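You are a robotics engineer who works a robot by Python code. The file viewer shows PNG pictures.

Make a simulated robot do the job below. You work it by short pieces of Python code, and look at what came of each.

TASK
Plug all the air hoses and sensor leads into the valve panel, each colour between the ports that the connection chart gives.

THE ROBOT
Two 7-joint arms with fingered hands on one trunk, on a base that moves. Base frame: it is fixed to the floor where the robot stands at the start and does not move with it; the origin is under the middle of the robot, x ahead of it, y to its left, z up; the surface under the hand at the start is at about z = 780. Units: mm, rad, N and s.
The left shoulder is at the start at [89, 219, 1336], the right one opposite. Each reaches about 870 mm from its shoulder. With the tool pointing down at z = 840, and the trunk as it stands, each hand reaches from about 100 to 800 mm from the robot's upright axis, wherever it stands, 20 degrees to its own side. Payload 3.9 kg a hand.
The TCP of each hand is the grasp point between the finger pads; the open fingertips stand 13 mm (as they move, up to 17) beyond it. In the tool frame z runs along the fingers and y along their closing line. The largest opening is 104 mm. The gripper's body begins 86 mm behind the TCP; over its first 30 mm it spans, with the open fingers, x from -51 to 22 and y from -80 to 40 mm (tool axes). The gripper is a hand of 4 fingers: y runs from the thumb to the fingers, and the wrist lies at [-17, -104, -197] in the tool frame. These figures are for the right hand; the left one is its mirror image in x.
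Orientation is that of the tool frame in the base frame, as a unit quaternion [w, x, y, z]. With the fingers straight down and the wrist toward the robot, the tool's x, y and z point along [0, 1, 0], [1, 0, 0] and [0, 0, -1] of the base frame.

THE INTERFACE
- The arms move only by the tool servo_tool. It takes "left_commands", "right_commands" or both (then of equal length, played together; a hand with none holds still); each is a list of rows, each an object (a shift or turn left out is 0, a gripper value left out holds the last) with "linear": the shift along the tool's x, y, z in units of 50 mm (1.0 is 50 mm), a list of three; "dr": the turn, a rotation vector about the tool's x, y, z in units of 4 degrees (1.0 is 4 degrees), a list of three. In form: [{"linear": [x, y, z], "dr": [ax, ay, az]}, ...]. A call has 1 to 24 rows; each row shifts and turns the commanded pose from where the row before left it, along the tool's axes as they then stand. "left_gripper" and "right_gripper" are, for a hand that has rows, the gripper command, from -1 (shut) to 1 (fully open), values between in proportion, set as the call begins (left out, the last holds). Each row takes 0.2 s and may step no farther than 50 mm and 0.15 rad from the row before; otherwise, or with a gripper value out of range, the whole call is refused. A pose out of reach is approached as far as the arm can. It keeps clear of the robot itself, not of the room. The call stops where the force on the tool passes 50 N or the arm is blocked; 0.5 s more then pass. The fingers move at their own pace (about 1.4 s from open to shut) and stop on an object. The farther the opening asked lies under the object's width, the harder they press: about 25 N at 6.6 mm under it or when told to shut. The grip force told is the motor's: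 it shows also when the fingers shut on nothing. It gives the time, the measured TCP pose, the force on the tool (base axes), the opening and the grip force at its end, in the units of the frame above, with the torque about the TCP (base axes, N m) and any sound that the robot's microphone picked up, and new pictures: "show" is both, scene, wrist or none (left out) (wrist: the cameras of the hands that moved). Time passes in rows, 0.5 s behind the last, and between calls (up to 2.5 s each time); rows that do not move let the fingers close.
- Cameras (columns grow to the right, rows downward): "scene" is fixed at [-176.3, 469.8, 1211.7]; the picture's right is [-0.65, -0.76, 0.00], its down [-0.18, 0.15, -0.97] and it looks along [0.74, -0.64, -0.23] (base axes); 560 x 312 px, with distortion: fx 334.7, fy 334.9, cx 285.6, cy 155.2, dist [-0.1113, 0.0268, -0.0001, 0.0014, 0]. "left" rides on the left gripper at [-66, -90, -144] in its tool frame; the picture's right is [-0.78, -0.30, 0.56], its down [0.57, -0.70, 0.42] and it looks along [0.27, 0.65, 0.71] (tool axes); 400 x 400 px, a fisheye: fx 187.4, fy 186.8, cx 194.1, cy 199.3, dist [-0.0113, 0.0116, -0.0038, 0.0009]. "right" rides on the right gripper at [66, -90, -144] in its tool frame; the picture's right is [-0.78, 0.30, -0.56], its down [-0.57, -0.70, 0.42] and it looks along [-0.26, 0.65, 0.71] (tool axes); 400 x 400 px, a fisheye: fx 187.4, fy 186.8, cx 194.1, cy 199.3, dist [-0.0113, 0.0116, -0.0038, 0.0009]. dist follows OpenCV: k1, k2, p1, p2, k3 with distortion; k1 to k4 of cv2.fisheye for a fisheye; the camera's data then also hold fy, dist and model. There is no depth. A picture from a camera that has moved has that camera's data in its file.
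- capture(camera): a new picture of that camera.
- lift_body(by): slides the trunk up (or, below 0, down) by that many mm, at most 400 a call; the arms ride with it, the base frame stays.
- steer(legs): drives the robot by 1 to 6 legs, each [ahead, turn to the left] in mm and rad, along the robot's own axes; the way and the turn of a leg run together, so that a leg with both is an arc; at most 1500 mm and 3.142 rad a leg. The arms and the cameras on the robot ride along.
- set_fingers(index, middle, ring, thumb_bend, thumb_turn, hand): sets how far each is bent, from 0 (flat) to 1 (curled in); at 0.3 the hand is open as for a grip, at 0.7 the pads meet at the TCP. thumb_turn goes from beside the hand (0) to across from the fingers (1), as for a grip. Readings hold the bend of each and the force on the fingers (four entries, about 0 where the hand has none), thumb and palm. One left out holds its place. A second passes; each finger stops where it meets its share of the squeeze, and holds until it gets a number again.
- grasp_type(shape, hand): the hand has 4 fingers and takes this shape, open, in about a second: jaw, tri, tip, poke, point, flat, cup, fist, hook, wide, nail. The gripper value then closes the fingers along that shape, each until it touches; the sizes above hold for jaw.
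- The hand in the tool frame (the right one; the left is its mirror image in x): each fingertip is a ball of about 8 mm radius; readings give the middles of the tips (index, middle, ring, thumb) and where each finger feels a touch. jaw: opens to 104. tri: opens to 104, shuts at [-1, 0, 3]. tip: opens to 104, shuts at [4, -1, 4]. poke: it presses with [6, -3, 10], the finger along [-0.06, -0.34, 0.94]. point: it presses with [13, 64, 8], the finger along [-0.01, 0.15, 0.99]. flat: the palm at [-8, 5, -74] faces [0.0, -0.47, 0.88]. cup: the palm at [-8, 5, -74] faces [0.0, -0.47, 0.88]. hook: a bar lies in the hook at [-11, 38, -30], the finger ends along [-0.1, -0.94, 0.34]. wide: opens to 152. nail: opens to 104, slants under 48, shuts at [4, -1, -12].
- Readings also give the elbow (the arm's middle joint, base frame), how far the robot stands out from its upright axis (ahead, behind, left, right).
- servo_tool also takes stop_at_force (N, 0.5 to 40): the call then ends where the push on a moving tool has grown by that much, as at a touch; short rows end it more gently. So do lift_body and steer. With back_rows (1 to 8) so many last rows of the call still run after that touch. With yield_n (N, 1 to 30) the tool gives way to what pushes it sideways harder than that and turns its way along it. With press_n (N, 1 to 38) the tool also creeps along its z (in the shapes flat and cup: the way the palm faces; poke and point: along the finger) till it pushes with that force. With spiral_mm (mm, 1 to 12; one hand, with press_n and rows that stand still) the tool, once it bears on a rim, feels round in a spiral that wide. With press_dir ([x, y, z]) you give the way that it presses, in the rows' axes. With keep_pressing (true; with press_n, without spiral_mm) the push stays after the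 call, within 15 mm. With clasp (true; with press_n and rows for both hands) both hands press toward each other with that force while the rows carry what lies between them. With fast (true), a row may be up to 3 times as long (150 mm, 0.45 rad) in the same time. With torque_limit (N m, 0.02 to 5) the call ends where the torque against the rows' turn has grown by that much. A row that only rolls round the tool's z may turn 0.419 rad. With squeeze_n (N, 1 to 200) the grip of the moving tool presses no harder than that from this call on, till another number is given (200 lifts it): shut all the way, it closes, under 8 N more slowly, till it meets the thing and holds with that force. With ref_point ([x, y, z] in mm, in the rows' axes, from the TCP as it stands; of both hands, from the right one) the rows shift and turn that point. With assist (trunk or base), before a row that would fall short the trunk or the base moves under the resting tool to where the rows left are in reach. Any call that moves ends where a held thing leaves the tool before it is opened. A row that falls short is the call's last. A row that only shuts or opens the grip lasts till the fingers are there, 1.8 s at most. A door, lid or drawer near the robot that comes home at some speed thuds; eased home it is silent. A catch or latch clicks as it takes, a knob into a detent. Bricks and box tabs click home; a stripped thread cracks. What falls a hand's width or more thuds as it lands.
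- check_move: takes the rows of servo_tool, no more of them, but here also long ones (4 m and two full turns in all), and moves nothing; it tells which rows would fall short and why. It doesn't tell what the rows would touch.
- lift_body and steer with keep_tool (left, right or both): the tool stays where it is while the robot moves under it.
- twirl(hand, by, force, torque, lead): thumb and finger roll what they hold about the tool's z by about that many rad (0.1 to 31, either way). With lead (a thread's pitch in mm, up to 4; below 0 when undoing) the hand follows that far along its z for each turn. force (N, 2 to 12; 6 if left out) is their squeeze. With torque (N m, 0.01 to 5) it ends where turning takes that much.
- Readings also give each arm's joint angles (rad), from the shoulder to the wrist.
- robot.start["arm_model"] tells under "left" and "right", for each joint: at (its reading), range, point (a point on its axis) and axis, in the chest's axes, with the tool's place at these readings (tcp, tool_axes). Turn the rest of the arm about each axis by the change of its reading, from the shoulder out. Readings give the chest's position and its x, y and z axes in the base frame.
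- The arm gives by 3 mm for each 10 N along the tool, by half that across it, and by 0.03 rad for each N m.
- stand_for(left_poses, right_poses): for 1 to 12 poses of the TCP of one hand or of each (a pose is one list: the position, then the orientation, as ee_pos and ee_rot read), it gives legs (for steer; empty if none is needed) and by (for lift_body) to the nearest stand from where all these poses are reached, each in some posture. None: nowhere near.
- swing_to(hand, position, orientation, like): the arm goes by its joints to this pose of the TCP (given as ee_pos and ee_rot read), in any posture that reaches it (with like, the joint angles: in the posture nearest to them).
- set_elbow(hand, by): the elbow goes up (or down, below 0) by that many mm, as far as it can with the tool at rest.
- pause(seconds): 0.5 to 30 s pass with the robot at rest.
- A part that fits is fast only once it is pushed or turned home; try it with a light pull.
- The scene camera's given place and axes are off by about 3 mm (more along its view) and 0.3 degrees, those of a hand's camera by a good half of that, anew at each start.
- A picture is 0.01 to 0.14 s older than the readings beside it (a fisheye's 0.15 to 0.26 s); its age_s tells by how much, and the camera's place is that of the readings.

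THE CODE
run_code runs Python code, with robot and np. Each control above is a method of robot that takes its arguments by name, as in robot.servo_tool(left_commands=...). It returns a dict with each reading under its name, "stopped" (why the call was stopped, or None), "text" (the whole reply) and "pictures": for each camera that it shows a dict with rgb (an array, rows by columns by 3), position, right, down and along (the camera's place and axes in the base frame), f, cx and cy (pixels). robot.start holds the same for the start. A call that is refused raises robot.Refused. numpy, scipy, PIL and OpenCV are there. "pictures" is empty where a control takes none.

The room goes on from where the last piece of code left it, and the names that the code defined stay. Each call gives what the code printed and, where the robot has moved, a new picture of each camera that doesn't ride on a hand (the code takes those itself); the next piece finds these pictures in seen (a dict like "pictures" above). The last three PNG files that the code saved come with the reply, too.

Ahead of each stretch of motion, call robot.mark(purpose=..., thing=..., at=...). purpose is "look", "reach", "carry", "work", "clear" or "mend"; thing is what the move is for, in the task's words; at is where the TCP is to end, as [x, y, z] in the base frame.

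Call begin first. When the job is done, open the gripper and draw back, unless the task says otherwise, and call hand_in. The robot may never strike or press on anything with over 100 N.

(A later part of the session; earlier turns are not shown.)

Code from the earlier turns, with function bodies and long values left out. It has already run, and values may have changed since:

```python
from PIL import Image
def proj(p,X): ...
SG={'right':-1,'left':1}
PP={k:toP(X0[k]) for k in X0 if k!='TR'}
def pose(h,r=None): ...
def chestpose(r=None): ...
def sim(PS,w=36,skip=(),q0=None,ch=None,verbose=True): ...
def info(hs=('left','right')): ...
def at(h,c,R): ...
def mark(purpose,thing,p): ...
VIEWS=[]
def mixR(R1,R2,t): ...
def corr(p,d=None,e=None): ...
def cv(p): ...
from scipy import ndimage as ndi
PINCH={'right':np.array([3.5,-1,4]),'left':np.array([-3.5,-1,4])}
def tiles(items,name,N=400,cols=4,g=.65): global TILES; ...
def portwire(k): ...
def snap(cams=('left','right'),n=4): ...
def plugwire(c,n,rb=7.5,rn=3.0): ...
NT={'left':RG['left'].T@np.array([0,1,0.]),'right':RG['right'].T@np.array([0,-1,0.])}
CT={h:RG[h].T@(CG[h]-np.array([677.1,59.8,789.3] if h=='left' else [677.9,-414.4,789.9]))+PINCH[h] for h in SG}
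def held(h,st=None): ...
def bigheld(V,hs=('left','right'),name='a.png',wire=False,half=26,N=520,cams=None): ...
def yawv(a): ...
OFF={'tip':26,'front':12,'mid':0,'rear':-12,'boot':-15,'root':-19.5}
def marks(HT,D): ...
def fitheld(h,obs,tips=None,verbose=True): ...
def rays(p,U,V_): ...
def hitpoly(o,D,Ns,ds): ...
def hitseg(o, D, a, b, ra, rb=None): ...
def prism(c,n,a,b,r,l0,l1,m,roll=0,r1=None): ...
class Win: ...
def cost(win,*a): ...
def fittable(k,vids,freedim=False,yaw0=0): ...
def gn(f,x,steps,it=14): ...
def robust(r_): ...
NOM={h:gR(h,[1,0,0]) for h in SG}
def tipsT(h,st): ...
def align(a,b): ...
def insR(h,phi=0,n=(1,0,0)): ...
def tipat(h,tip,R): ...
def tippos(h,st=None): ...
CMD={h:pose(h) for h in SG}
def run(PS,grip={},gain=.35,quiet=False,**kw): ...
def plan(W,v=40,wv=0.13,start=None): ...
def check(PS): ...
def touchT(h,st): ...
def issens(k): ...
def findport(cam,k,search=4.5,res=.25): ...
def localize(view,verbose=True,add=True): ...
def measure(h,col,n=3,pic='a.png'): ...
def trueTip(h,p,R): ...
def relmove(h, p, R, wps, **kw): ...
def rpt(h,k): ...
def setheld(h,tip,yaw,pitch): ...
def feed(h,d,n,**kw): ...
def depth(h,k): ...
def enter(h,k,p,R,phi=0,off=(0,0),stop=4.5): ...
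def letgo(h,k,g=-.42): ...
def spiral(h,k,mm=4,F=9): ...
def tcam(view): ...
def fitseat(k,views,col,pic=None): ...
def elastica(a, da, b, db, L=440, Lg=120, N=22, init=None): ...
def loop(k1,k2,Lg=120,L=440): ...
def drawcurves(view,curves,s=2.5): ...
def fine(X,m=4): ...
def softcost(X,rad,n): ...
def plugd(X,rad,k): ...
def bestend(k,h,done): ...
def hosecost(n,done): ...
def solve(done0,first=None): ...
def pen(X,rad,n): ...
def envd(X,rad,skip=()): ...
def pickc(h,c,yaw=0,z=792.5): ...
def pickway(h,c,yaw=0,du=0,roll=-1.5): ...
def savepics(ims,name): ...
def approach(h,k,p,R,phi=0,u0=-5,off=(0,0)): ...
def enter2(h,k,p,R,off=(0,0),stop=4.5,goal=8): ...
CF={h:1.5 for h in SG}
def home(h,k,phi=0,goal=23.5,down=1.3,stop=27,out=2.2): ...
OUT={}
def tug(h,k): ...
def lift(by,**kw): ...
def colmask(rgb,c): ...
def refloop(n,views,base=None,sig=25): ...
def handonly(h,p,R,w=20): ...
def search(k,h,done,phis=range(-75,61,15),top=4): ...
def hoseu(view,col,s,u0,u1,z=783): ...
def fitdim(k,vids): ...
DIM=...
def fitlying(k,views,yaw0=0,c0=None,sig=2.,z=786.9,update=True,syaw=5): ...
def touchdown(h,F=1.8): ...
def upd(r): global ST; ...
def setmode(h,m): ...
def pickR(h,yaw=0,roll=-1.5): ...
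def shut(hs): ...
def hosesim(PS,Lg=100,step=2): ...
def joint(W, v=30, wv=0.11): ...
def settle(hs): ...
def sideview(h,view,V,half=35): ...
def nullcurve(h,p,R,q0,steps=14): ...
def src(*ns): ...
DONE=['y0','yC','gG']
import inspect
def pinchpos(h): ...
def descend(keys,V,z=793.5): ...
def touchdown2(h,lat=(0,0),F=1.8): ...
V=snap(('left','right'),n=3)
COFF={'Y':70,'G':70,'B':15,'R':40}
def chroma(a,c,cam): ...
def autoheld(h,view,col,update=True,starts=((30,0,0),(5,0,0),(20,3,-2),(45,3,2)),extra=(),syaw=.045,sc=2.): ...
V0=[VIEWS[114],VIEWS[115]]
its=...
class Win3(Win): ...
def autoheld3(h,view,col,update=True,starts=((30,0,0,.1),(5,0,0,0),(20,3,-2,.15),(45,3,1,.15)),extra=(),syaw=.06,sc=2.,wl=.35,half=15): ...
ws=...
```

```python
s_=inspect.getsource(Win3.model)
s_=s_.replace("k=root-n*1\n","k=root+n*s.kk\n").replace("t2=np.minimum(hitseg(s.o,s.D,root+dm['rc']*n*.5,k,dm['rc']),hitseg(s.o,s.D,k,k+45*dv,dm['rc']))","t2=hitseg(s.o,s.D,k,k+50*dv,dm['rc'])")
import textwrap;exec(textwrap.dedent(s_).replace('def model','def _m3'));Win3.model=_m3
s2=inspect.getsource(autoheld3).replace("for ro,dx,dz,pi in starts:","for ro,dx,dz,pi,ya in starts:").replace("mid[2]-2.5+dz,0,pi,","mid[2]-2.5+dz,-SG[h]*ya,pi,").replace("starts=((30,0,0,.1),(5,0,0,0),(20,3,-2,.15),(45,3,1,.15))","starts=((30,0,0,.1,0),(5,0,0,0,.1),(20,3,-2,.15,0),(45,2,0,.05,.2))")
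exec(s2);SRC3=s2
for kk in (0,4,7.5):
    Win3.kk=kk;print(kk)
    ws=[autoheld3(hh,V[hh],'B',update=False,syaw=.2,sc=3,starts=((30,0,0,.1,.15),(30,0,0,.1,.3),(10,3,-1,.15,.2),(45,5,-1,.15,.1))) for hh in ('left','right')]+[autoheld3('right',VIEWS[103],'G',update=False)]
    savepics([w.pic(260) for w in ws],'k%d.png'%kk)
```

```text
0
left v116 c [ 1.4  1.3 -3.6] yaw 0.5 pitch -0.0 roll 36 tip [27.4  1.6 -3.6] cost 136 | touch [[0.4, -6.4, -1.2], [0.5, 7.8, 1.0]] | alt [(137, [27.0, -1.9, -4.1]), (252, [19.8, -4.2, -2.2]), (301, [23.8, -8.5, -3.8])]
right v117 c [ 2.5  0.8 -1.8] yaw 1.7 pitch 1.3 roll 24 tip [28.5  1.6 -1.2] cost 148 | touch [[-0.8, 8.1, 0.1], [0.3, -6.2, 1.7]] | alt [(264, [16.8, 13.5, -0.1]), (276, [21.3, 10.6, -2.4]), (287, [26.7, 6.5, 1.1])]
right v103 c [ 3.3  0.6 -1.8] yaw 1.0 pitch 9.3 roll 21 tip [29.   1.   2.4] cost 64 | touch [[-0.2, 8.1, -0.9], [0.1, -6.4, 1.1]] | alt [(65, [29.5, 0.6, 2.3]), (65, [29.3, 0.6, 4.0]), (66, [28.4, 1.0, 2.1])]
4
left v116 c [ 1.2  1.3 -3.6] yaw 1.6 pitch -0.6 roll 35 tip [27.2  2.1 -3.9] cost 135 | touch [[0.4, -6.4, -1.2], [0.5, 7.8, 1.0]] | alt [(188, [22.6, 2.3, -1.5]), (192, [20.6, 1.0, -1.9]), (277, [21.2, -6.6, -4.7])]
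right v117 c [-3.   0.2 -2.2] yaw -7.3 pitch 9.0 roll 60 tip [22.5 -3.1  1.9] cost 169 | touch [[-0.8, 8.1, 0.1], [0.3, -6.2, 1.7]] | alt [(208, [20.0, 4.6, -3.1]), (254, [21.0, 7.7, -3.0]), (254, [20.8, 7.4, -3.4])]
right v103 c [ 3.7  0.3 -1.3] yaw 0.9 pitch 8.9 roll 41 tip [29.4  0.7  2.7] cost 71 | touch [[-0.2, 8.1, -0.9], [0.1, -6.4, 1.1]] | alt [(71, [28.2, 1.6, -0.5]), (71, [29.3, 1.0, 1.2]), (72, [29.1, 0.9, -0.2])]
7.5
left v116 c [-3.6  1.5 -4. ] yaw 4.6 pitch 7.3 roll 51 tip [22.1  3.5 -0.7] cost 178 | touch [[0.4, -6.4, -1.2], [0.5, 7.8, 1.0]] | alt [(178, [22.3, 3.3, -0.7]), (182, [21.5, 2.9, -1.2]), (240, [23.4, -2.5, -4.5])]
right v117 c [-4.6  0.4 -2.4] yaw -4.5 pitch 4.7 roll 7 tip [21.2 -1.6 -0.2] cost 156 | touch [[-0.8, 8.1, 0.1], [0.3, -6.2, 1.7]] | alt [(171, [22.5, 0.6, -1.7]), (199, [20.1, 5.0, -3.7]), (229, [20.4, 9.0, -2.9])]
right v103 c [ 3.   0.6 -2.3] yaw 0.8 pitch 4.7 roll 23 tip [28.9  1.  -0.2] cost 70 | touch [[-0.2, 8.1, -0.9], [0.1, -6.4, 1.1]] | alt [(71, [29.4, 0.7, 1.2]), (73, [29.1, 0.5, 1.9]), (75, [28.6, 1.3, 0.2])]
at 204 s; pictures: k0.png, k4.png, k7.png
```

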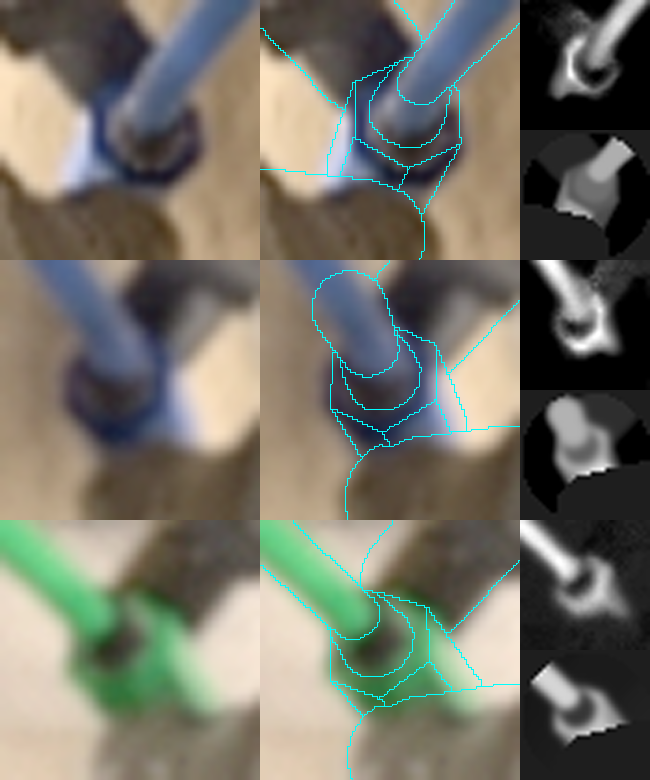

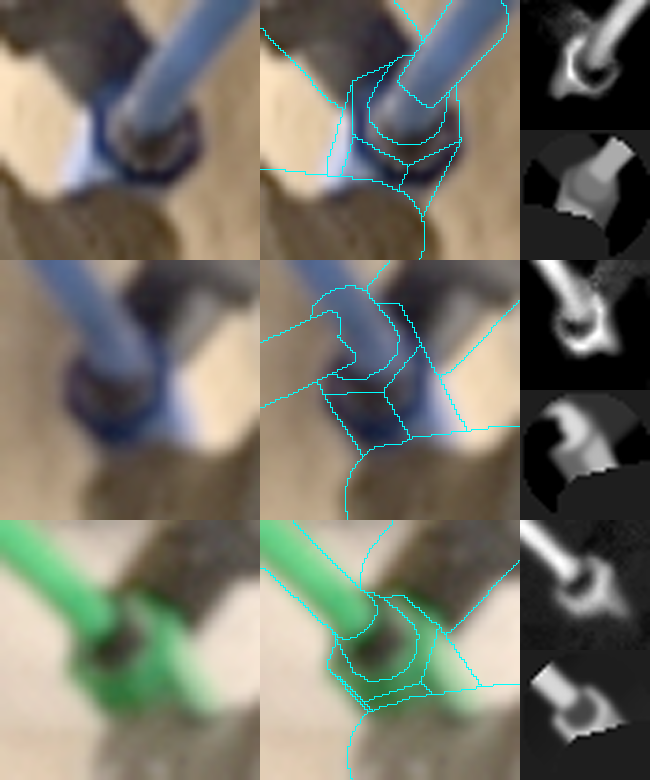

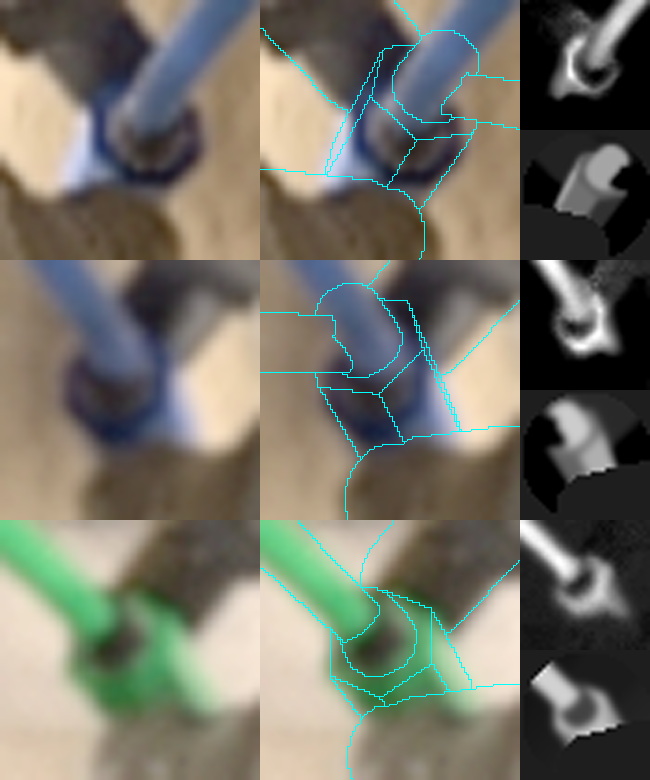

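```python
Win3.kk=0
r=robot.capture(camera='left');print({k_:v for k_,v in r.items() if k_!='pictures'});print({k_:v for k_,v in r['pictures']['left'].items() if k_!='rgb'})
s2=SRC3.replace("d@pl/.6","d@pl/spl").replace("wl=.35,half=15","wl=.35,half=15,spl=.6,tsh=0").replace("th=T[1]\n","th=T[1]-pl*tsh\n");exec(s2);SRC3=s2
V=snap(('left','right'),n=4)
ws=[autoheld3(hh,V[hh],'B',update=False,spl=2.5,tsh=1.5,starts=((30,0,0,.1,0),(5,0,0,0,.1),(20,3,-2,.15,0),(45,5,0,.15,0))) for hh in ('left','right')]
savepics([w.pic(300) for w in ws],'a.png')
```

```text
{'stopped': None, 'text': 'taken', 'taken': ''}
{'position': array([ 508.3, -163.4,  831.1]), 'right': array([-0.0919, -0.1585, -0.9831]), 'down': array([-0.8866,  0.4625,  0.0083]), 'along': array([ 0.4534,  0.8723, -0.183 ]), 'f': 187.4, 'cx': 194.1, 'cy': 199.3, 'fy': 186.8, 'dist': array([-0.0113,  0.0116, -0.0038,  0.0009]), 'model': 'fisheye', 'age_s': 0.184}
left v118 c [ 2.9  1.4 -3.4] yaw -2.6 pitch 1.0 roll 37 tip [28.9  0.2 -2.9] cost 142 | touch [[0.4, -6.4, -1.2], [0.5, 7.8, 1.0]] | alt [(143, [28.8, 0.4, -3.4]), (149, [26.8, 1.0, -4.3]), (151, [27.5, -0.6, -4.2])]
right v119 c [ 1.6  2.7 -2.9] yaw 0.4 pitch -2.5 roll 31 tip [27.6  2.9 -4.1] cost 122 | touch [[-0.8, 8.1, 0.1], [0.3, -6.2, 1.7]] | alt [(123, [27.6, 3.1, -4.9]), (130, [28.5, 3.6, -5.2]), (132, [27.1, 2.5, -2.8])]
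at 204 s; pictures: a.png
```

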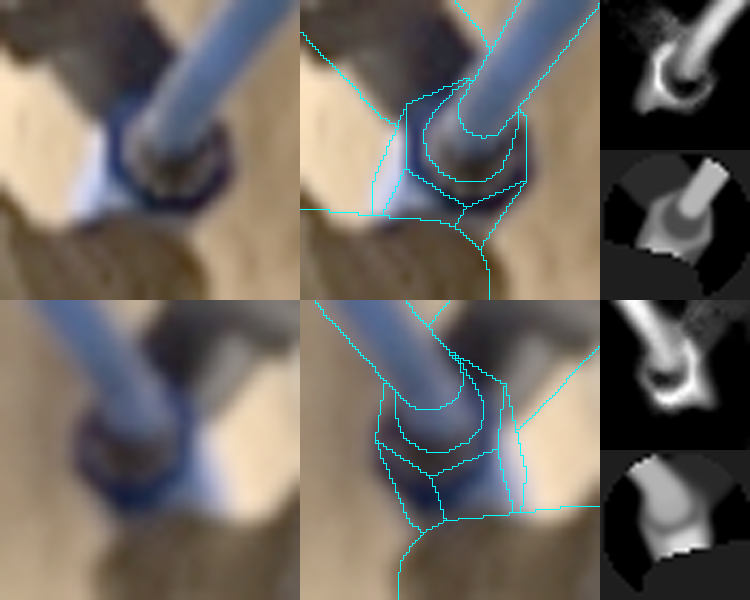

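```python
setheld('left',[29,0.5,-3.5],-1,-1);setheld('right',[28.5,0.5,-3.5],0,-1)
phiR=-60
Rl0,Rr0=CMD['left'][1],CMD['right'][1];Rl1=insR('left',0);Rr1=insR('right',phiR)
G=PP['GO']
Wl=[at('left',[528,-118,822],Rl0),at('left',[490,-115,890],mixR(Rl0,Rl1,.25)),at('left',[500,-70,940],mixR(Rl0,Rl1,.65)),at('left',[535,-30,945],Rl1),at('left',[555,-30,940],Rl1),at('left',[560,-35,935],Rl1)]
Wr=[at('right',[510,-578,822],Rr0),at('right',[485,-520,905],mixR(Rr0,Rr1,.25)),at('right',[490,-390,1000],mixR(Rr0,Rr1,.65)),at('right',[545,-250,1030],Rr1),at('right',[630,-245,995],Rr1),tipat('right',G+[-22,14,2],Rr1)]
PS=joint({'left':Wl,'right':Wr},v=32,wv=.11)
sim(PS,w=12,skip=('GO',));check(PS);X=hosesim(PS);print(X[::2].round().astype(int).tolist())
```

```text
left n 24 ikerr 0 margin (np.float64(0.12), 2, 6) q [ 0.96  1.45 -1.68  1.91 -1.74 -0.32  2.15] [('~yC', (11.2, 0, 9)), ('table', (17.5, 0, 10)), ('~gG', (17.8, 0, 9)), ('chest', (76.4, 0, 58))]
right n 24 ikerr 0 margin (np.float64(0.11), 12, 4) q [ 1.28  0.76 -1.7   1.89  0.45 -1.25 -0.26] [('~gG', (6.6, 23, 17)), ('table', (16.7, 0, 10)), ('FS', (50.7, 23, 36)), ('GS', (51.6, 23, 10))]
arm-arm (60, 1)
check: every row is in reach
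0:d433 low[521, -348, 783] 2:d414 low[487, -340, 782] 4:d387 low[453, -325, 792] 6:d362 low[429, -309, 809] 8:d343 low[412, -268, 831] 10:d326 low[400, -243, 851] 12:d307 low[390, -218, 864] 14:d276 low[390, -167, 870] 16:d248 low[397, -139, 875] 18:d238 low[413, -132, 880] 20:d236 low[450, -135, 863] 22:d274 low[476, -153, 864] 23:d292 low[483, -162, 869]
[[544, -34, 932], [507, -44, 922], [484, -70, 902], [475, -104, 883], [478, -142, 871], [490, -181, 869], [507, -216, 878], [528, -245, 896], [551, -269, 920], [577, -286, 945], [608, -298, 968], [646, -303, 980]]
at 204 s; pictures: scene
```

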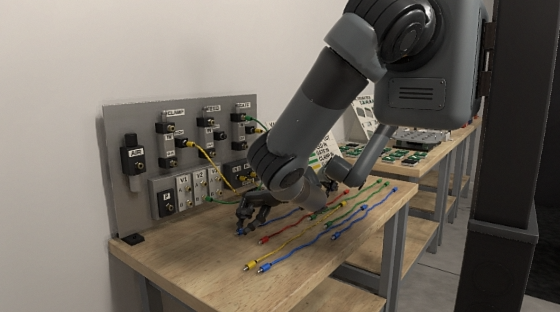

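```python
phiR=-63;Rr1=insR('right',phiR)
Wl=[at('left',[526,-114,828],Rl0),at('left',[497,-108,905],mixR(Rl0,Rl1,.2)),at('left',[503,-70,950],mixR(Rl0,Rl1,.62)),at('left',[535,-35,950],Rl1),at('left',[555,-35,945],Rl1),at('left',[560,-40,940],Rl1)]
Wr=[at('right',[517,-582,830],Rr0),at('right',[500,-545,915],mixR(Rr0,Rr1,.2)),at('right',[498,-395,1000],mixR(Rr0,Rr1,.62)),at('right',[548,-250,1030],Rr1),at('right',[632,-250,995],Rr1),tipat('right',G+[-13,6,1],Rr1)]
PS=joint({'left':Wl,'right':Wr},v=32,wv=.11)
sim(PS,w=12,skip=('GO',));t=check(PS);X=hosesim(PS)
if 'every row' in t:
    mark('carry','blue air hose to GATE OUT and V2 A',Wr[-1][0])
    r=run(PS);info()
    h='right';k='GO';phi=phiR
    V=snap(('left','right','scene'),n=4);localize(V['left']);p,R=localize(V['right'])
    ws=[autoheld3(hh,V[hh],'B') for hh in ('right','left')]
    print('tip-port',(trueTip(h,p,R)[0]-PP[k]).round(1),trueTip(h,p,R)[1].round(3))
    its=[sideview(h,V['left'],V),sideview(h,V['scene'],V)]
    tiles([(c,cc,hf,wi+portwire(k),lab) for c,cc,hf,wi,lab in its],'a.png',N=500,cols=2)
    savepics([w.pic(300) for w in ws],'b.png')
    Image.fromarray(np.hstack([np.array(Image.fromarray(V[c]['rgb']).resize((700,700),Image.LANCZOS)) for c in ('left','right')])).save('c.png')
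```

```text
left n 25 ikerr 0 margin (np.float64(0.09), 3, 6) q [ 0.91  1.46 -1.6   1.93 -1.73 -0.29  2.12] [('~yC', (10.9, 0, 9)), ('table', (17.2, 0, 10)), ('~gG', (19.0, 0, 9)), ('chest', (77.5, 0, 58))]
right n 25 ikerr 0 margin (np.float64(0.14), 13, 6) q [ 1.28  0.75 -1.71  1.85  0.46 -1.26 -0.31] [('~gG', (5.9, 24, 18)), ('table', (17.4, 0, 10)), ('GS', (43.7, 24, 10)), ('Gcyl', (45.0, 24, 0))]
arm-arm (67, 0)
check: every row is in reach
0:d437 low[525, -348, 783] 2:d430 low[501, -344, 805] 4:d410 low[470, -329, 830] 6:d388 low[449, -312, 842] 8:d362 low[429, -289, 852] 10:d334 low[411, -243, 861] 12:d308 low[398, -220, 866] 14:d276 low[391, -192, 870] 16:d245 low[395, -146, 874] 18:d233 low[406, -134, 881] 20:d233 low[436, -137, 872] 22:d249 low[473, -165, 863] 24:d297 low[488, -168, 873] 24:d297 low[488, -168, 873]
left end err [ 0.5  0.5 -0.2] [-0.09 -0.29 -0.11]
right end err [ 1.6 -1.   1.4] [ 0.2  -0.08  0.22]
left pinch [560.5 -39.5 939.8] F [ 0.3  0.3 -0.7] w 10.3 gf 11.1 tips [-8.6, 9.8, 4.4] [-0.6, -14.5, 1.6] ff [10.1, 0.1, 0.0, 0.0, 10.3, 0.0] q [ 0.92  1.46 -1.62  1.93 -1.73 -0.3   2.12]
right pinch [ 673.2 -309.4  981.8] F [ 0.3  0.8 -1.2] w 9.2 gf 11.4 tips [8.1, 11.5, 3.7] [0.9, -12.8, 3.1] ff [10.8, 0.0, 0.0, 0.1, 10.6, 0.0] q [ 1.28  0.76 -1.7   1.85  0.47 -1.26 -0.32]
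loc v120 [-0.06  0.48 -0.15 -0.1   0.03  0.03] {'AIR': [-0.6, 0.6], 'CO': [-0.7, 0.3], 'P': [-0.7, 0.4], 'V1A': [-0.3, 0.1], 'V1B': [-0.5, 0.3], 'V3A': [-0.1, -0.3]} rms 0.3
loc v121 [ 0.83  0.02  0.15  0.02 -0.03 -0.15] {'CO': [3.1, -0.8], 'V1A': [1.8, -1.6], 'V2A': [1.0, -1.2], 'V3B': [0.8, -2.0]} rms 0.4
right v121 c [-3.2  1.  -3.2] yaw -3.6 pitch -4.8 roll 38 tip [22.6 -0.6 -5.4] cost 100 | touch [[-0.2, 7.7, -0.8], [-0.5, -6.1, -0.1]] | alt [(100, [23.1, -0.2, -5.8]), (134, [21.2, -2.3, -3.8]), (155, [21.9, -2.1, -1.1])]
left v120 c [ 2.   0.1 -1.4] yaw 0.6 pitch 6.5 roll 34 tip [27.8  0.3  1.6] cost 106 | touch [[0.2, -7.3, -0.4], [-0.4, 7.2, -0.3]] | alt [(109, [27.3, 0.3, 1.7]), (112, [27.1, 0.4, 0.2]), (137, [26.9, 2.2, -0.8])]
tip-port [-16.4   2.8   2.7] [ 0.996 -0.086  0.027]
at 213 s; pictures: scene, a.png, b.png, c.png
```

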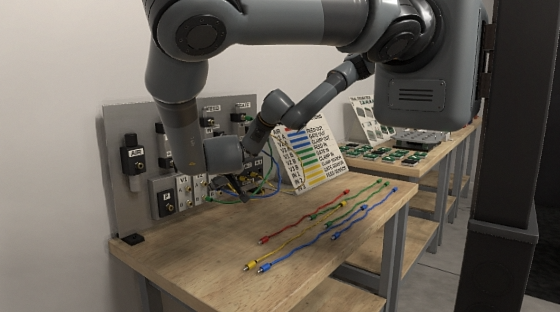

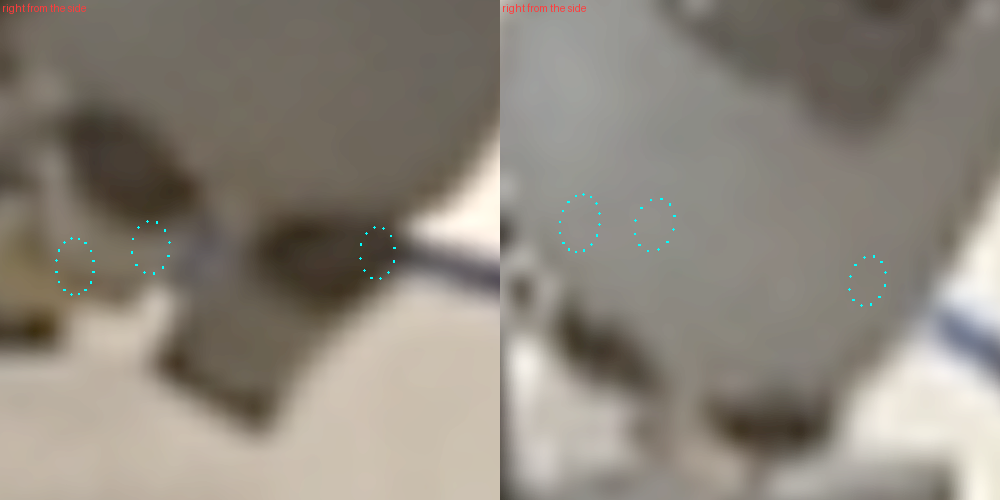

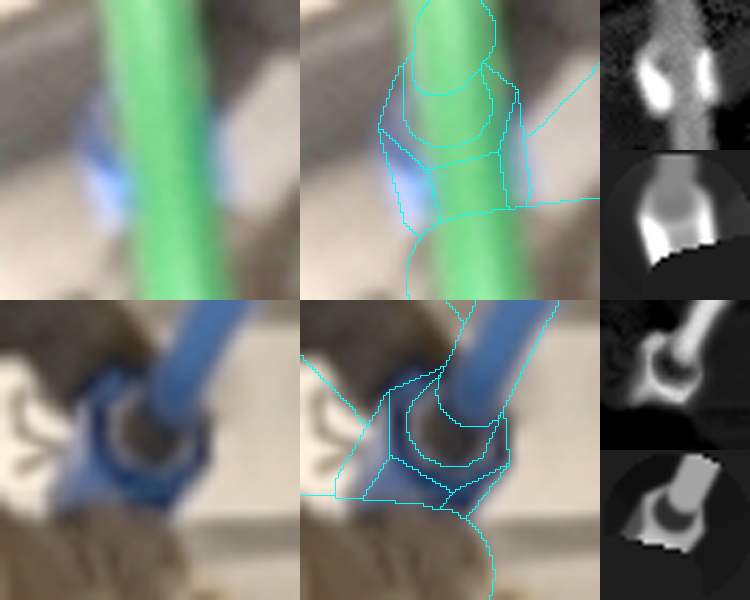

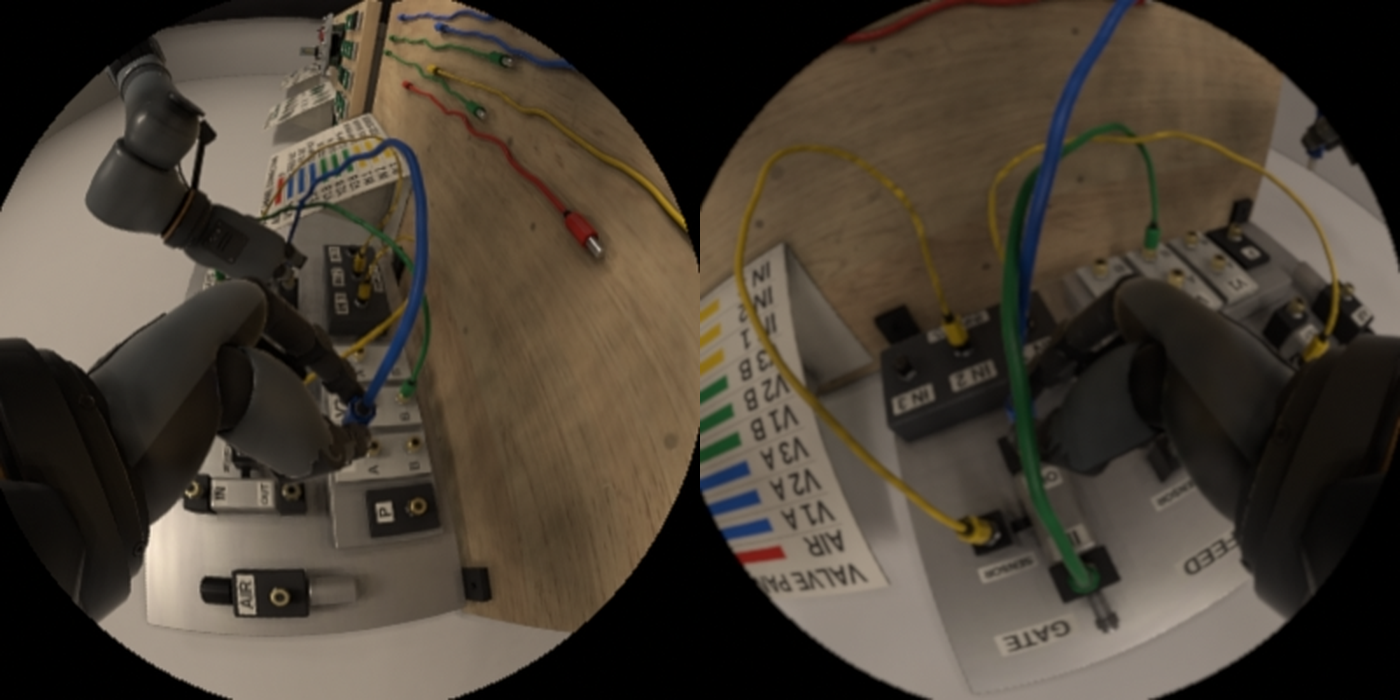

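```python
setheld('right',[28,0.3,-5],0,-5);phi=-75
PS=relmove(h,p,R,[tipat(h,G+[-8,0,0],insR(h,phi))],v=10,wv=.06)
sim(PS,w=12,skip=('GO',));t=check(PS)
def look2(h,k,col,other=True,n=4,**kw):
    global V
    o='left' if h=='right' else 'right'
    V=snap(('left','right'),n=n);localize(V[o],verbose=False);p,R=localize(V[h])
    w=autoheld3(h,V[h],col,**kw)
    print('tip-port',(trueTip(h,p,R)[0]-PP[k]).round(1),trueTip(h,p,R)[1].round(3))
    c,cc,hf,wi,lab=sideview(h,V[o],V);tiles([(c,cc,hf,wi+portwire(k),lab),(tcam(V[h]),cc,40,wi+portwire(k),'own')],'a.png',N=450,cols=2)
    savepics([np.array(Image.open('a.png')),w.pic(360)],'a.png');return p,R
if 'every row' in t:
    r=run(PS,gain=0);info([h]);p,R=look2(h,k,'B')
```

```text
right n 5 ikerr 0 margin (np.float64(0.66), 4, 6) q [ 1.32  0.68 -1.79  1.8   0.45 -1.35 -0.42] [('~gG', (3.6, 4, 19)), ('GS', (41.6, 4, 10)), ('Gcyl', (41.8, 4, 0)), ('~y0', (45.5, 4, 11))]
arm-arm (133, 4)
check: every row is in reach
right end err [ 0.8  0.1 -0.8] [-0.11 -0.08 -0.2 ]
right pinch [ 675.7 -313.8  976.7] F [-0.3 -0.1  0.4] w 10.3 gf 11.2 tips [8.1, 11.5, 3.7] [-0.2, -12.6, 3.5] ff [10.8, 0.0, 0.0, 0.1, 10.6, 0.0] q [ 1.31  0.68 -1.78  1.8   0.45 -1.36 -0.42]
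loc v124 [ 0.43 -0.34  0.03 -0.01 -0.03 -0.11] {'V1A': [2.0, -1.0], 'V2A': [1.1, -0.6]} rms 0.2
right v124 c [-4.1  1.4 -3.5] yaw -6.8 pitch 1.1 roll 16 tip [21.7 -1.7 -2.9] cost 114 | touch [[-0.7, 8.1, -1.1], [0.5, -6.0, 0.6]] | alt [(114, [21.6, -1.4, -3.2]), (114, [21.2, -1.4, -3.5]), (115, [22.7, -1.9, -2.9])]
tip-port [-15.1   1.2   0.5] [0.987 0.067 0.143]
at 214 s; pictures: scene, a.png
```

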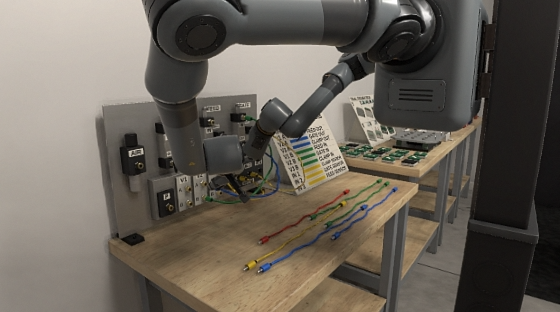

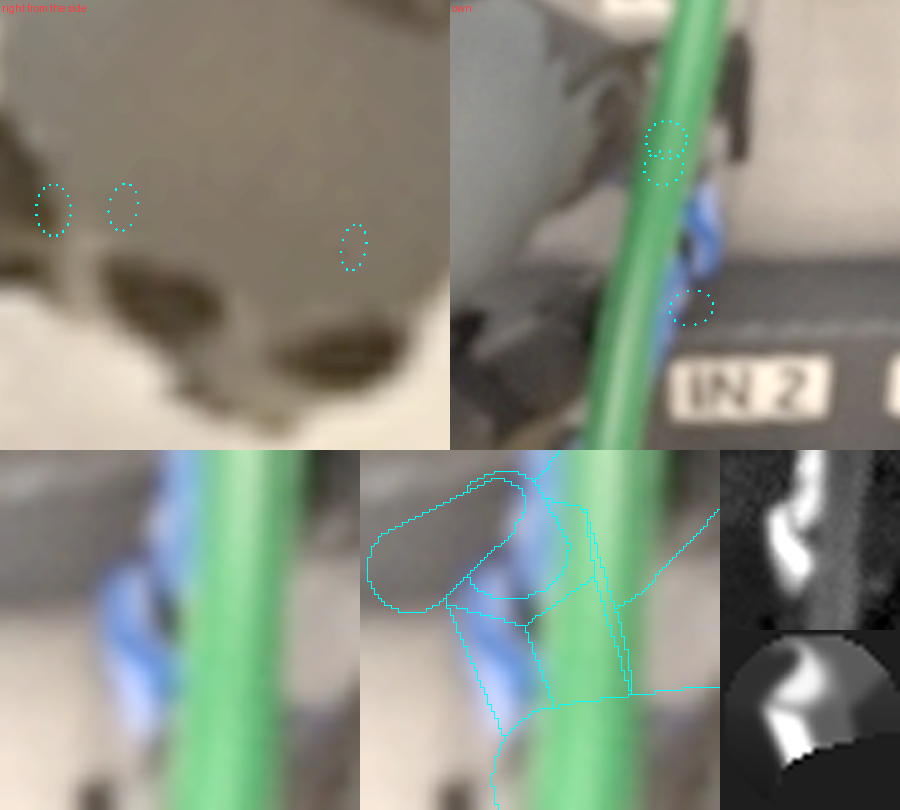

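```python
def heldwin(h,view,col,wl=.35,half=15,mask=True):
    cam=corr(view);st=view['st'];p,R=view['tool'];Q=NOM[h]
    cq=dict(cam);cq['position']=Q@((cam['position']-p)@R-PINCH[h])
    for k in ['right','down','along']: cq[k]=Q@(cam[k]@R)
    T=(tipsT(h,st)-PINCH[h])@Q.T;mid=T.mean(0);pl=T[0]-T[1];pl/=np.linalg.norm(pl);tc=touchT(h,st);tcq=None
    if tc is not None: tcq=(tc-PINCH[h])@Q.T;mid=(mid+2*tcq.mean(0))/3
    w=Win3(cq,mid+[-5,0,-3],col,half=half);w.setup(wl)
    back=Q@np.array([0,-.25,-1.]);back/=np.linalg.norm(back);th=T[1]
    w.occ=hitseg(w.o,w.D,th-2*back,th+25*back,7.5)
    bi=Q@np.array([SG[h]*-.08,.33,-.94]);w.idx=np.isfinite(hitseg(w.o,w.D,T[0],T[0]+35*bi,7.8))
    mk=w.down(np.isfinite(hitseg(w.o,w.D,th-3*back,th+25*back,8.5,9.7)));w.w*=np.clip(1-2*mk,0,1)
    if mask:
        for c in 'ygbr':
            if c!=col.lower():
                a=w.rgb.astype(float);s=a.sum(-1)+15;R_,G_,B_=a[...,0],a[...,1],a[...,2]
                m={'y':((G_-B_)/s>.19)&(G_>.68*R_),'g':((G_-R_)/s>.04)&(G_>B_*1.1),'b':((B_-R_)/s>.06)&(B_>G_*1.1),'r':(R_-G_)/s>.24}[c]
                if m.sum()>12: w.w*=~ndi.binary_dilation(m,iterations=1).ravel()
    w.mid,w.pl,w.tcq=mid,pl,tcq;return w
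def autoheld4(h,views,col,update=True,starts=((30,0,0,.1),(5,0,0,0),(20,2,-1,-.12),(45,2,1,.15)),syaw=.05,sc=1.6,wl=.35,cf=None,extra=(),pitch0=0,spitch=.15):
    ws=[heldwin(h,v,col,wl) for v in views];Q=NOM[h];dm=DIM['Y' if col=='Y' else 'A'];mid=np.mean([w.mid for w in ws],0);pl=np.mean([w.pl for w in ws],0);cf=2.3 if cf is None else cf
    def g(x): n=np.array([1,x[3],x[4]]);return x[:3],n/np.linalg.norm(n)
    def f(x):
        c,n=g(x);d=c-mid;res=[];ex=[]
        for w in ws: r_,reg=w.model(c,n,x[5],x[6:8],dm);res+=[robust(r_)*.7,[np.sqrt(reg/.06)*.7]]
        for cam2,(p2,R2),name,uv,s in extra: ex+=list((proj(cam2,p2+R2@(Q.T@(c+OFF[name]*n)+PINCH[h]))[0]-uv)/s)
        return np.r_[np.concatenate(res),d@pl/.6,n[1]/syaw,(c[0]-cf)/sc,(d[2]+3)/1.8,(n[2]-pitch0)/spitch,x[6]/.3,(x[7]+.1)/.3,ex]
    res=[gn(f,np.r_[cf+dx,mid[1],mid[2]-2.7+dz,0,pi,np.radians(ro),0,-.1],[.5,.3,.3,.02,.02,.08,.04,.04]) for ro,dx,dz,pi in starts]
    res.sort(key=lambda s:s[1]);x,e,C=res[0];f(x);c,n=g(x);tcq=ws[-1].tcq
    print(h,[v['id'] for v in views],'c',c.round(1),'yaw %.1f pitch %.1f roll %.0f'%(np.degrees(np.arctan(x[3])),np.degrees(np.arctan(x[4])),np.degrees(x[5])),'tip',(c+26*n).round(1),'cost %.0f'%e,'| touch',None if tcq is None else tcq.round(1).tolist(),'| alt',[(round(s[1]),(g(s[0])[0]+26*g(s[0])[1]).round(1).tolist()) for s in res[1:]])
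    if update: CT[h]=Q.T@c+PINCH[h];NT[h]=Q.T@n
    return ws
Win3.kk=-1
ws=autoheld4(h,[VIEWS[121],VIEWS[124]],'B');ws+=autoheld4(h,[VIEWS[124]],'B',update=False)
savepics([w.pic(360) for w in ws],'a.png');print('tip-port',(trueTip(h,p,R)[0]-PP[k]).round(1),trueTip(h,p,R)[1].round(3))
```

```text
right [121, 124] c [ 1.2  0.7 -3.7] yaw 0.7 pitch -5.7 roll 35 tip [27.   1.  -6.3] cost 61 | touch [[-0.7, 8.1, -1.1], [0.5, -6.0, 0.6]] | alt [(61, [27.0, 1.1, -6.2]), (106, [27.5, -0.7, 0.0]), (106, [27.4, -0.4, 0.1])]
right [124] c [ 1.9  0.8 -4.1] yaw 0.6 pitch -6.8 roll 17 tip [27.7  1.  -7.2] cost 23 | touch [[-0.7, 8.1, -1.1], [0.5, -6.0, 0.6]] | alt [(60, [27.8, -0.5, 0.9]), (61, [27.7, -0.4, 1.5]), (62, [28.1, -0.4, -1.2])]
tip-port [-9.5 -1.  -2.9] [ 1.    -0.015 -0.014]
at 214 s; pictures: a.png
```

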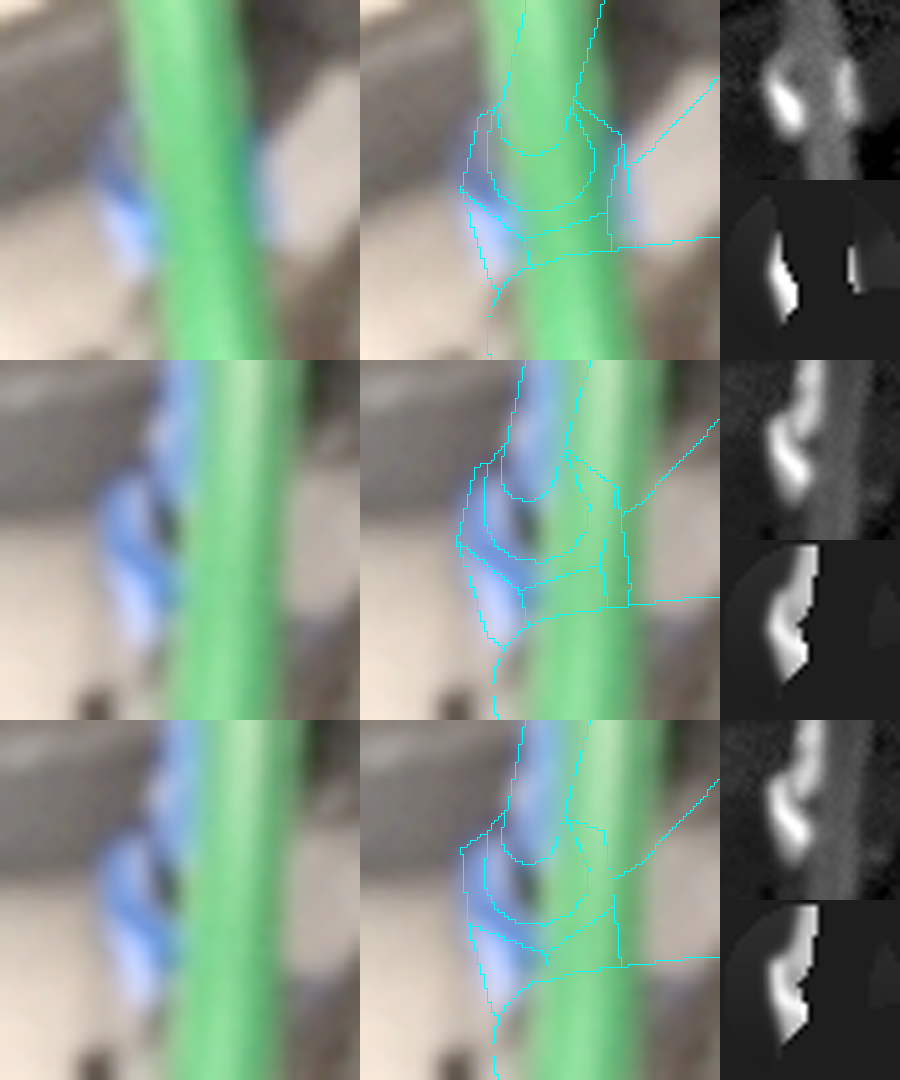

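```python
mark('work','blue air hose plug into GATE OUT',tipat(h,PP[k]+[13,0,0],insR(h,phi))[0])
ok=enter2(h,k,p,R);print('in',ok)
if ok:
    ok=home(h,k,phi);print('snap',ok)
    if ok: print('held',tug(h,k))
```

```text
>> stopped in row 9 (right hand): the force on the tool changed by as much as was asked; the commanded pose now lies on the row's line, as far along as the tool got
right tip-port (reading) [1.3 2.  0.5] n [ 1.    -0.017 -0.015] F [-1.4 -0.4  0.1] T [-0.01  0.   -0.01] gf 19.6 ff [19.9, 0.0, 0.0, 0.0, 19.7, 0.0] touch [[5.8, 6.8, 2.4], None, None, [0.0, -6.5, 3.1]]
in False
at 217 s; pictures: scene
```

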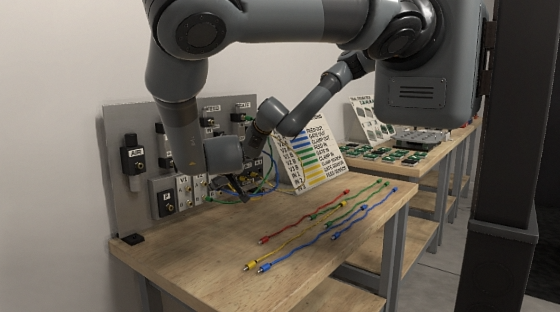

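```python
def look2(h,k,col,n=4,**kw):
    global V
    o='left' if h=='right' else 'right'
    V=snap(('left','right'),n=n);localize(V[o],verbose=False);p,R=localize(V[h])
    w=autoheld4(h,[V[h]],col,**kw)[0]
    print('tip-port',(trueTip(h,p,R)[0]-PP[k]).round(1),trueTip(h,p,R)[1].round(3))
    c,cc,hf,wi,lab=sideview(h,V[o],V);tiles([(c,cc,hf,wi+portwire(k),lab),(tcam(V[h]),cc,40,wi+portwire(k),'own')],'a.png',N=450,cols=2)
    savepics([np.array(Image.open('a.png')),w.pic(360)],'a.png');return p,R
p,R=look2(h,k,'B')
```

```text
loc v126 [-0.    0.16 -0.06  0.   -0.    0.01] {'V2A': [-0.1, 0.3], 'V3B': [-0.3, -0.1]} rms 0.2
right [126] c [ 2.1 -0.2 -5. ] yaw 1.1 pitch -8.2 roll 36 tip [27.8  0.3 -8.7] cost 32 | touch [[-1.0, 8.0, 1.0], [1.3, -6.3, 2.2]] | alt [(32, [27.9, 0.3, -8.7]), (32, [27.7, 0.3, -8.7]), (32, [27.8, 0.2, -8.6])]
tip-port [ 2.2 -0.4  0.5] [ 0.998 -0.056 -0.033]
at 218 s; pictures: a.png
```

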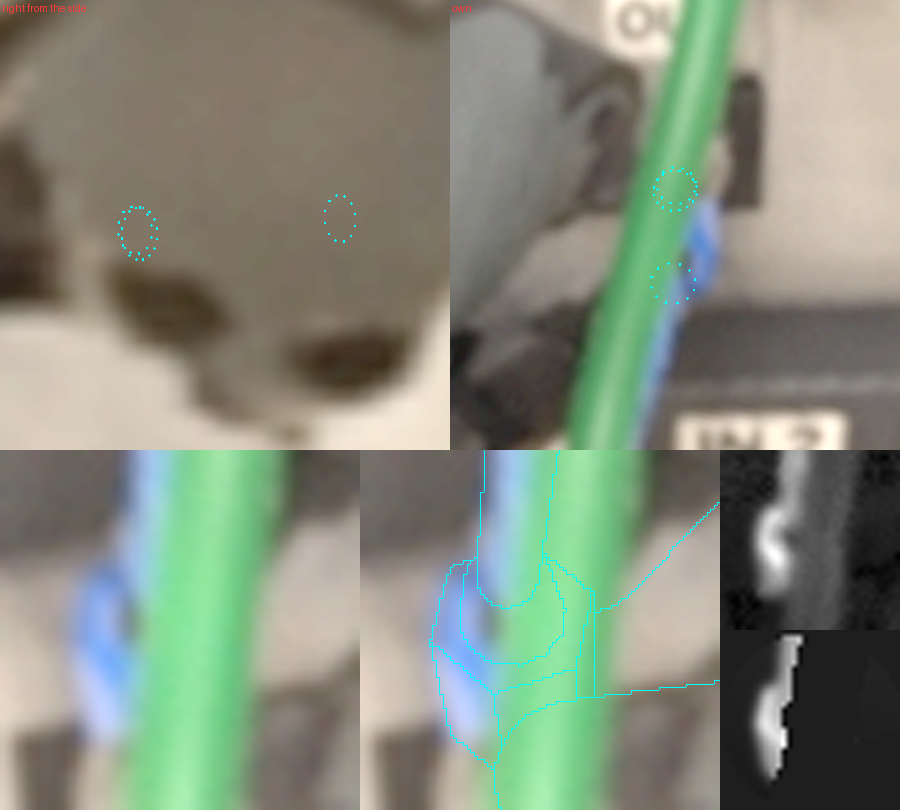

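```python
r=feed(h,[5.5,-2.0,-.7],3,stop_at_force=9);rpt(h,k)
if depth(h,k)>5:
    ok=home(h,k,phi,down=1.2);print('snap',ok)
    if ok: print('held',tug(h,k))
```

```text
right tip-port (reading) [ 6.7 -3.   0.5] n [ 0.998 -0.053 -0.036] F [-4.8  0.7 -0.6] T [ 0.01 -0.01 -0.03] gf 24.6 ff [20.8, 0.1, 0.1, 0.0, 20.1, 0.0] touch [[5.5, 7.1, 3.1], None, None, [0.5, -6.6, 3.0]]
right tip-port (reading) [10.6 -3.   0.5] n [ 0.998 -0.055 -0.04 ] F [-21.   -1.6  -1. ] T [ 0.04  0.03 -0.1 ] gf 24.9 ff [27.3, 0.0, 0.0, 0.1, 26.1, 0.0] touch [[6.6, 7.2, 3.2], None, None, [0.1, -6.7, 2.2]]
snap False
at 221 s; pictures: scene
```

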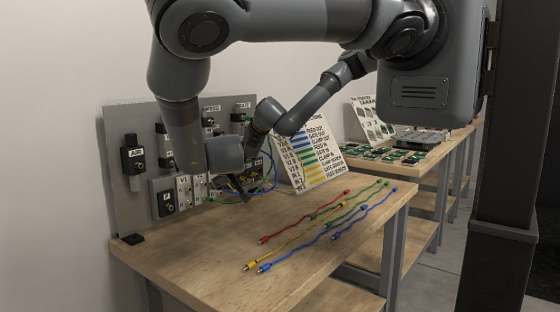

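```python
p,R=look2(h,k,'B');print(CMD[h][0]-pose(h)[0],chestpose()[0]);info([h])
```

```text
loc v128 [-0.28  0.17 -0.19 -0.    0.04  0.03] {'V2A': [-0.6, 0.6], 'V3B': [-0.6, 0.9]} rms 0.1
right [128] c [ 1.4  0.8 -2.8] yaw 1.3 pitch -9.6 roll 46 tip [27.1  1.4 -7.1] cost 47 | touch [[-0.9, 8.6, -0.1], [0.5, -6.5, 2.7]] | alt [(52, [28.1, 0.8, -5.4]), (85, [27.6, -0.6, 2.8]), (85, [28.3, -0.6, 1.9])]
tip-port [ 9.4 -1.  -0.4] [ 0.996 -0.077 -0.049]
[0. 0. 0.] [  48.30757677 -231.64662317 1292.5       ]
right pinch [ 695.3 -313.7  980.2] F [-21.   -1.6  -1. ] w 10.1 gf 24.9 tips [7.7, 11.8, 3.1] [-1.4, -11.3, 2.2] ff [27.3, 0.0, 0.0, 0.1, 26.1, 0.0] q [ 1.32  0.65 -1.78  1.7   0.48 -1.3  -0.46]
at 221 s; pictures: a.png
```

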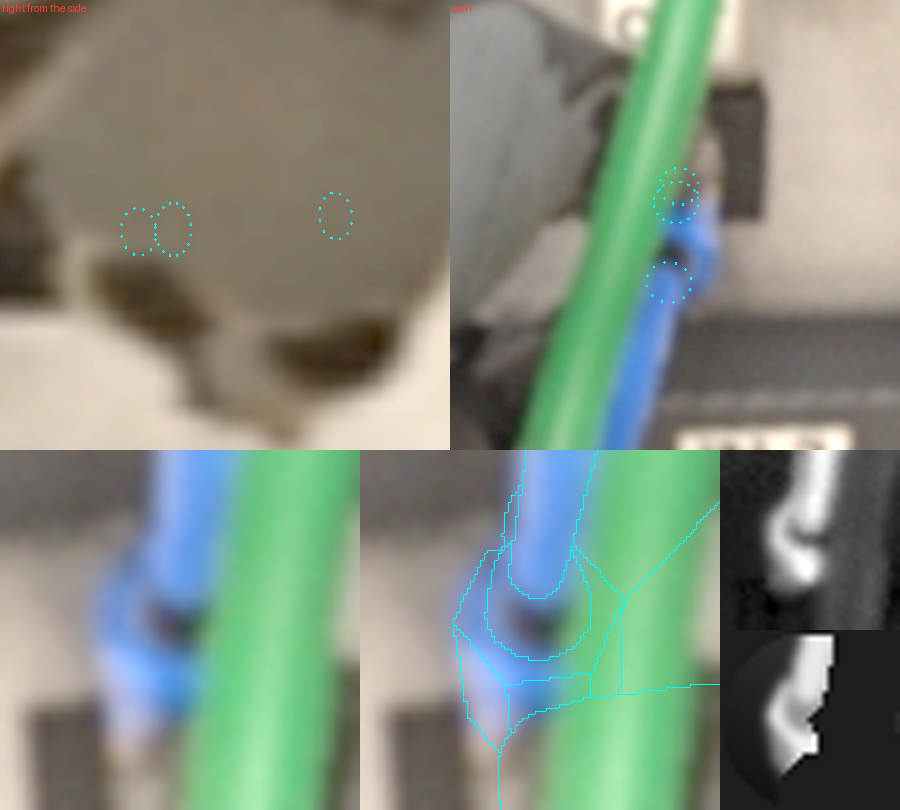

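```python
pc,Rc=CMD[h]
r=run({h:[(pc+d,Rc) for d in np.array([[0,-1,-.7],[.7,-1.8,-1.2],[2,-2.2,-1.4],[3.5,-2.2,-1.4],[4.5,-2.2,-1.4]])]},gain=0,quiet=True,stop_at_force=8);rpt(h,k)
ok='snap' in r['text']
if ok: OUT[h]=np.zeros(3);print('held',tug(h,k))
```

```text
>> heard: snap
right tip-port (reading) [14.8 -3.4 -2.5] n [ 0.996 -0.076 -0.046] F [-21.6  -1.3  -0.1] T [ 0.01 -0.04 -0.07] gf 25.2 ff [27.9, 0.0, 0.0, 0.0, 26.7, 0.1] touch [[5.6, 7.7, 3.2], None, None, [-1.4, -6.1, 2.2]]
right tip-port (reading) [12.6 -4.2  0.1] n [ 0.996 -0.074 -0.04 ] F [2.3 0.5 0.3] T [ 0.09 -0.1   0.03] gf 25.1 ff [21.8, 0.1, 0.0, 0.1, 22.1, 0.1] touch [[6.0, 7.0, 3.1], None, None, [-1.4, -5.8, 1.9]]
held True
at 223 s; pictures: scene
```

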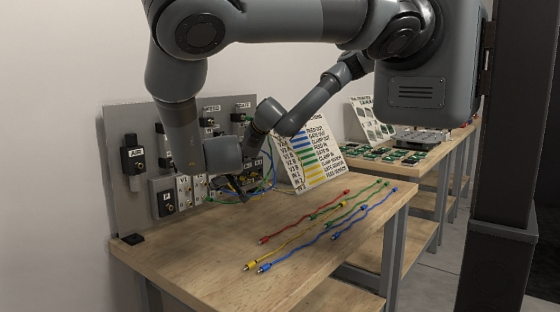

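```python
mark('clear','blue air hose plug at GATE OUT',pose(h)[0])
letgo(h,k,g=-.47)
V=snap(('left','right','scene'),n=4);localize(V['left']);localize(V['right'])
ims=fitseat(k,[V['right']],'B')
ws=autoheld4('left',[V['left']],'B')
savepics(ims+[ws[0].pic(300)],'a.png')
for n_ in ('yC','gG'): refloop(n_,[V['left'],V['right'],V['scene']])
pics=[fitlying('RR',[VIEWS[112]],0,sig=5),fitlying('RL',[VIEWS[111],V['left']],0,sig=3)];savepics(pics,'b.png')
o=search('V2A','left',DONE,phis=range(-75,16,15),top=7)
```

```text
open 29.0
loc v129 [-0.69 -0.08  0.65 -0.04 -0.04 -0.05] {'AIR': [0.0, -0.8], 'CO': [0.2, -0.9], 'P': [-0.0, -0.4], 'V1A': [0.9, -0.7], 'V1B': [0.4, -0.3], 'V3A': [1.4, -0.9]} rms 0.4
loc v130 [ 0.65 -0.59  0.18 -0.03 -0.07 -0.08] {'V2A': [1.8, -1.1], 'V3B': [1.7, -1.5]} rms 0.2
GO front face past port face -1.8 +-0.8 yaw -1.3 pitch -5.1 roll 33 [-1.1  0.1] cost 239
left [129] c [ 2.4  0.8 -3.3] yaw -0.9 pitch 6.6 roll 38 tip [28.2  0.4 -0.3] cost 81 | touch [[-0.7, -7.4, -0.9], [-0.2, 8.5, 0.5]] | alt [(81, [28.0, 0.3, -1.0]), (81, [28.2, 0.2, -1.0]), (89, [28.3, 1.4, -2.1])]
yC [ -4. -11.   0.  -7. -13. -24. -14. -25. -42.] [[682, -74, 1027], [627, -90, 981], [591, -111, 918], [582, -111, 906], [584, -121, 905], [583, -175, 869], [592, -242, 836], [628, -276, 851], [682, -282, 874]]
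gG [-12.  20.  -5.   5.   4.  25.  -5.  -1.  -8.] [[682, -128, 845], [628, -139, 846], [586, -167, 861], [565, -204, 888], [561, -241, 916], [568, -273, 942], [589, -297, 985], [628, -312, 1044], [682, -317, 1078]]
RR [ 464.9 -592.6  786.4] moved [-0.2 -1.6 -0.5] yaw -1.1 cost 68
RL [ 466.  -115.1  787.1] moved [-0.7  0.6  0.2] yaw 1.3 cost 252
V2A left (np.float64(1.1), -30, 'static 0.0 hard 18 ik 0 m 0.90', [(np.float64(0.1), [-0.88, -0.32, 0.34], 27), (np.float64(0.1), [-0.72, -0.26, 0.64], 27)])
V2A left (np.float64(1.6), -45, 'static 0.0 hard 18 ik 0 m 0.93', [(np.float64(0.1), [-0.88, -0.32, 0.34], 21), (np.float64(0.1), [-0.72, -0.26, 0.64], 21)])
V2A left (np.float64(2.1), -60, 'static 0.0 hard 9 ik 0 m 0.93', [(np.float64(0.1), [-0.88, -0.32, 0.34], 15), (np.float64(0.1), [-0.72, -0.26, 0.64], 15)])
V2A left (np.float64(3.3), -75, 'static 0.0 hard 7 ik 0 m 0.76', [(np.float64(0.1), [-0.77, 0.0, 0.64], 11), (np.float64(0.1), [-0.72, -0.26, 0.64], 11)])
V2A left (np.float64(25.2), -15, 'static 11.7 hard 18 ik 0 m 0.94', [(np.float64(1.3), [-0.38, -0.66, 0.64], 27), (np.float64(1.4), [-0.72, -0.6, 0.34], 27)])
V2A left (np.float64(34.6), 15, 'static 12.5 hard 18 ik 0 m 1.07', [(np.float64(9.0), [-0.38, -0.66, 0.64], 26), (np.float64(9.4), [-0.72, -0.6, 0.34], 26)])
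V2A left (np.float64(36.7), 0, 'static 15.9 hard 18 ik 0 m 1.04', [(np.float64(5.0), [-0.38, -0.66, 0.64], 27), (np.float64(5.8), [-0.72, -0.6, 0.34], 27)])
at 228 s; pictures: scene, a.png, b.png
```

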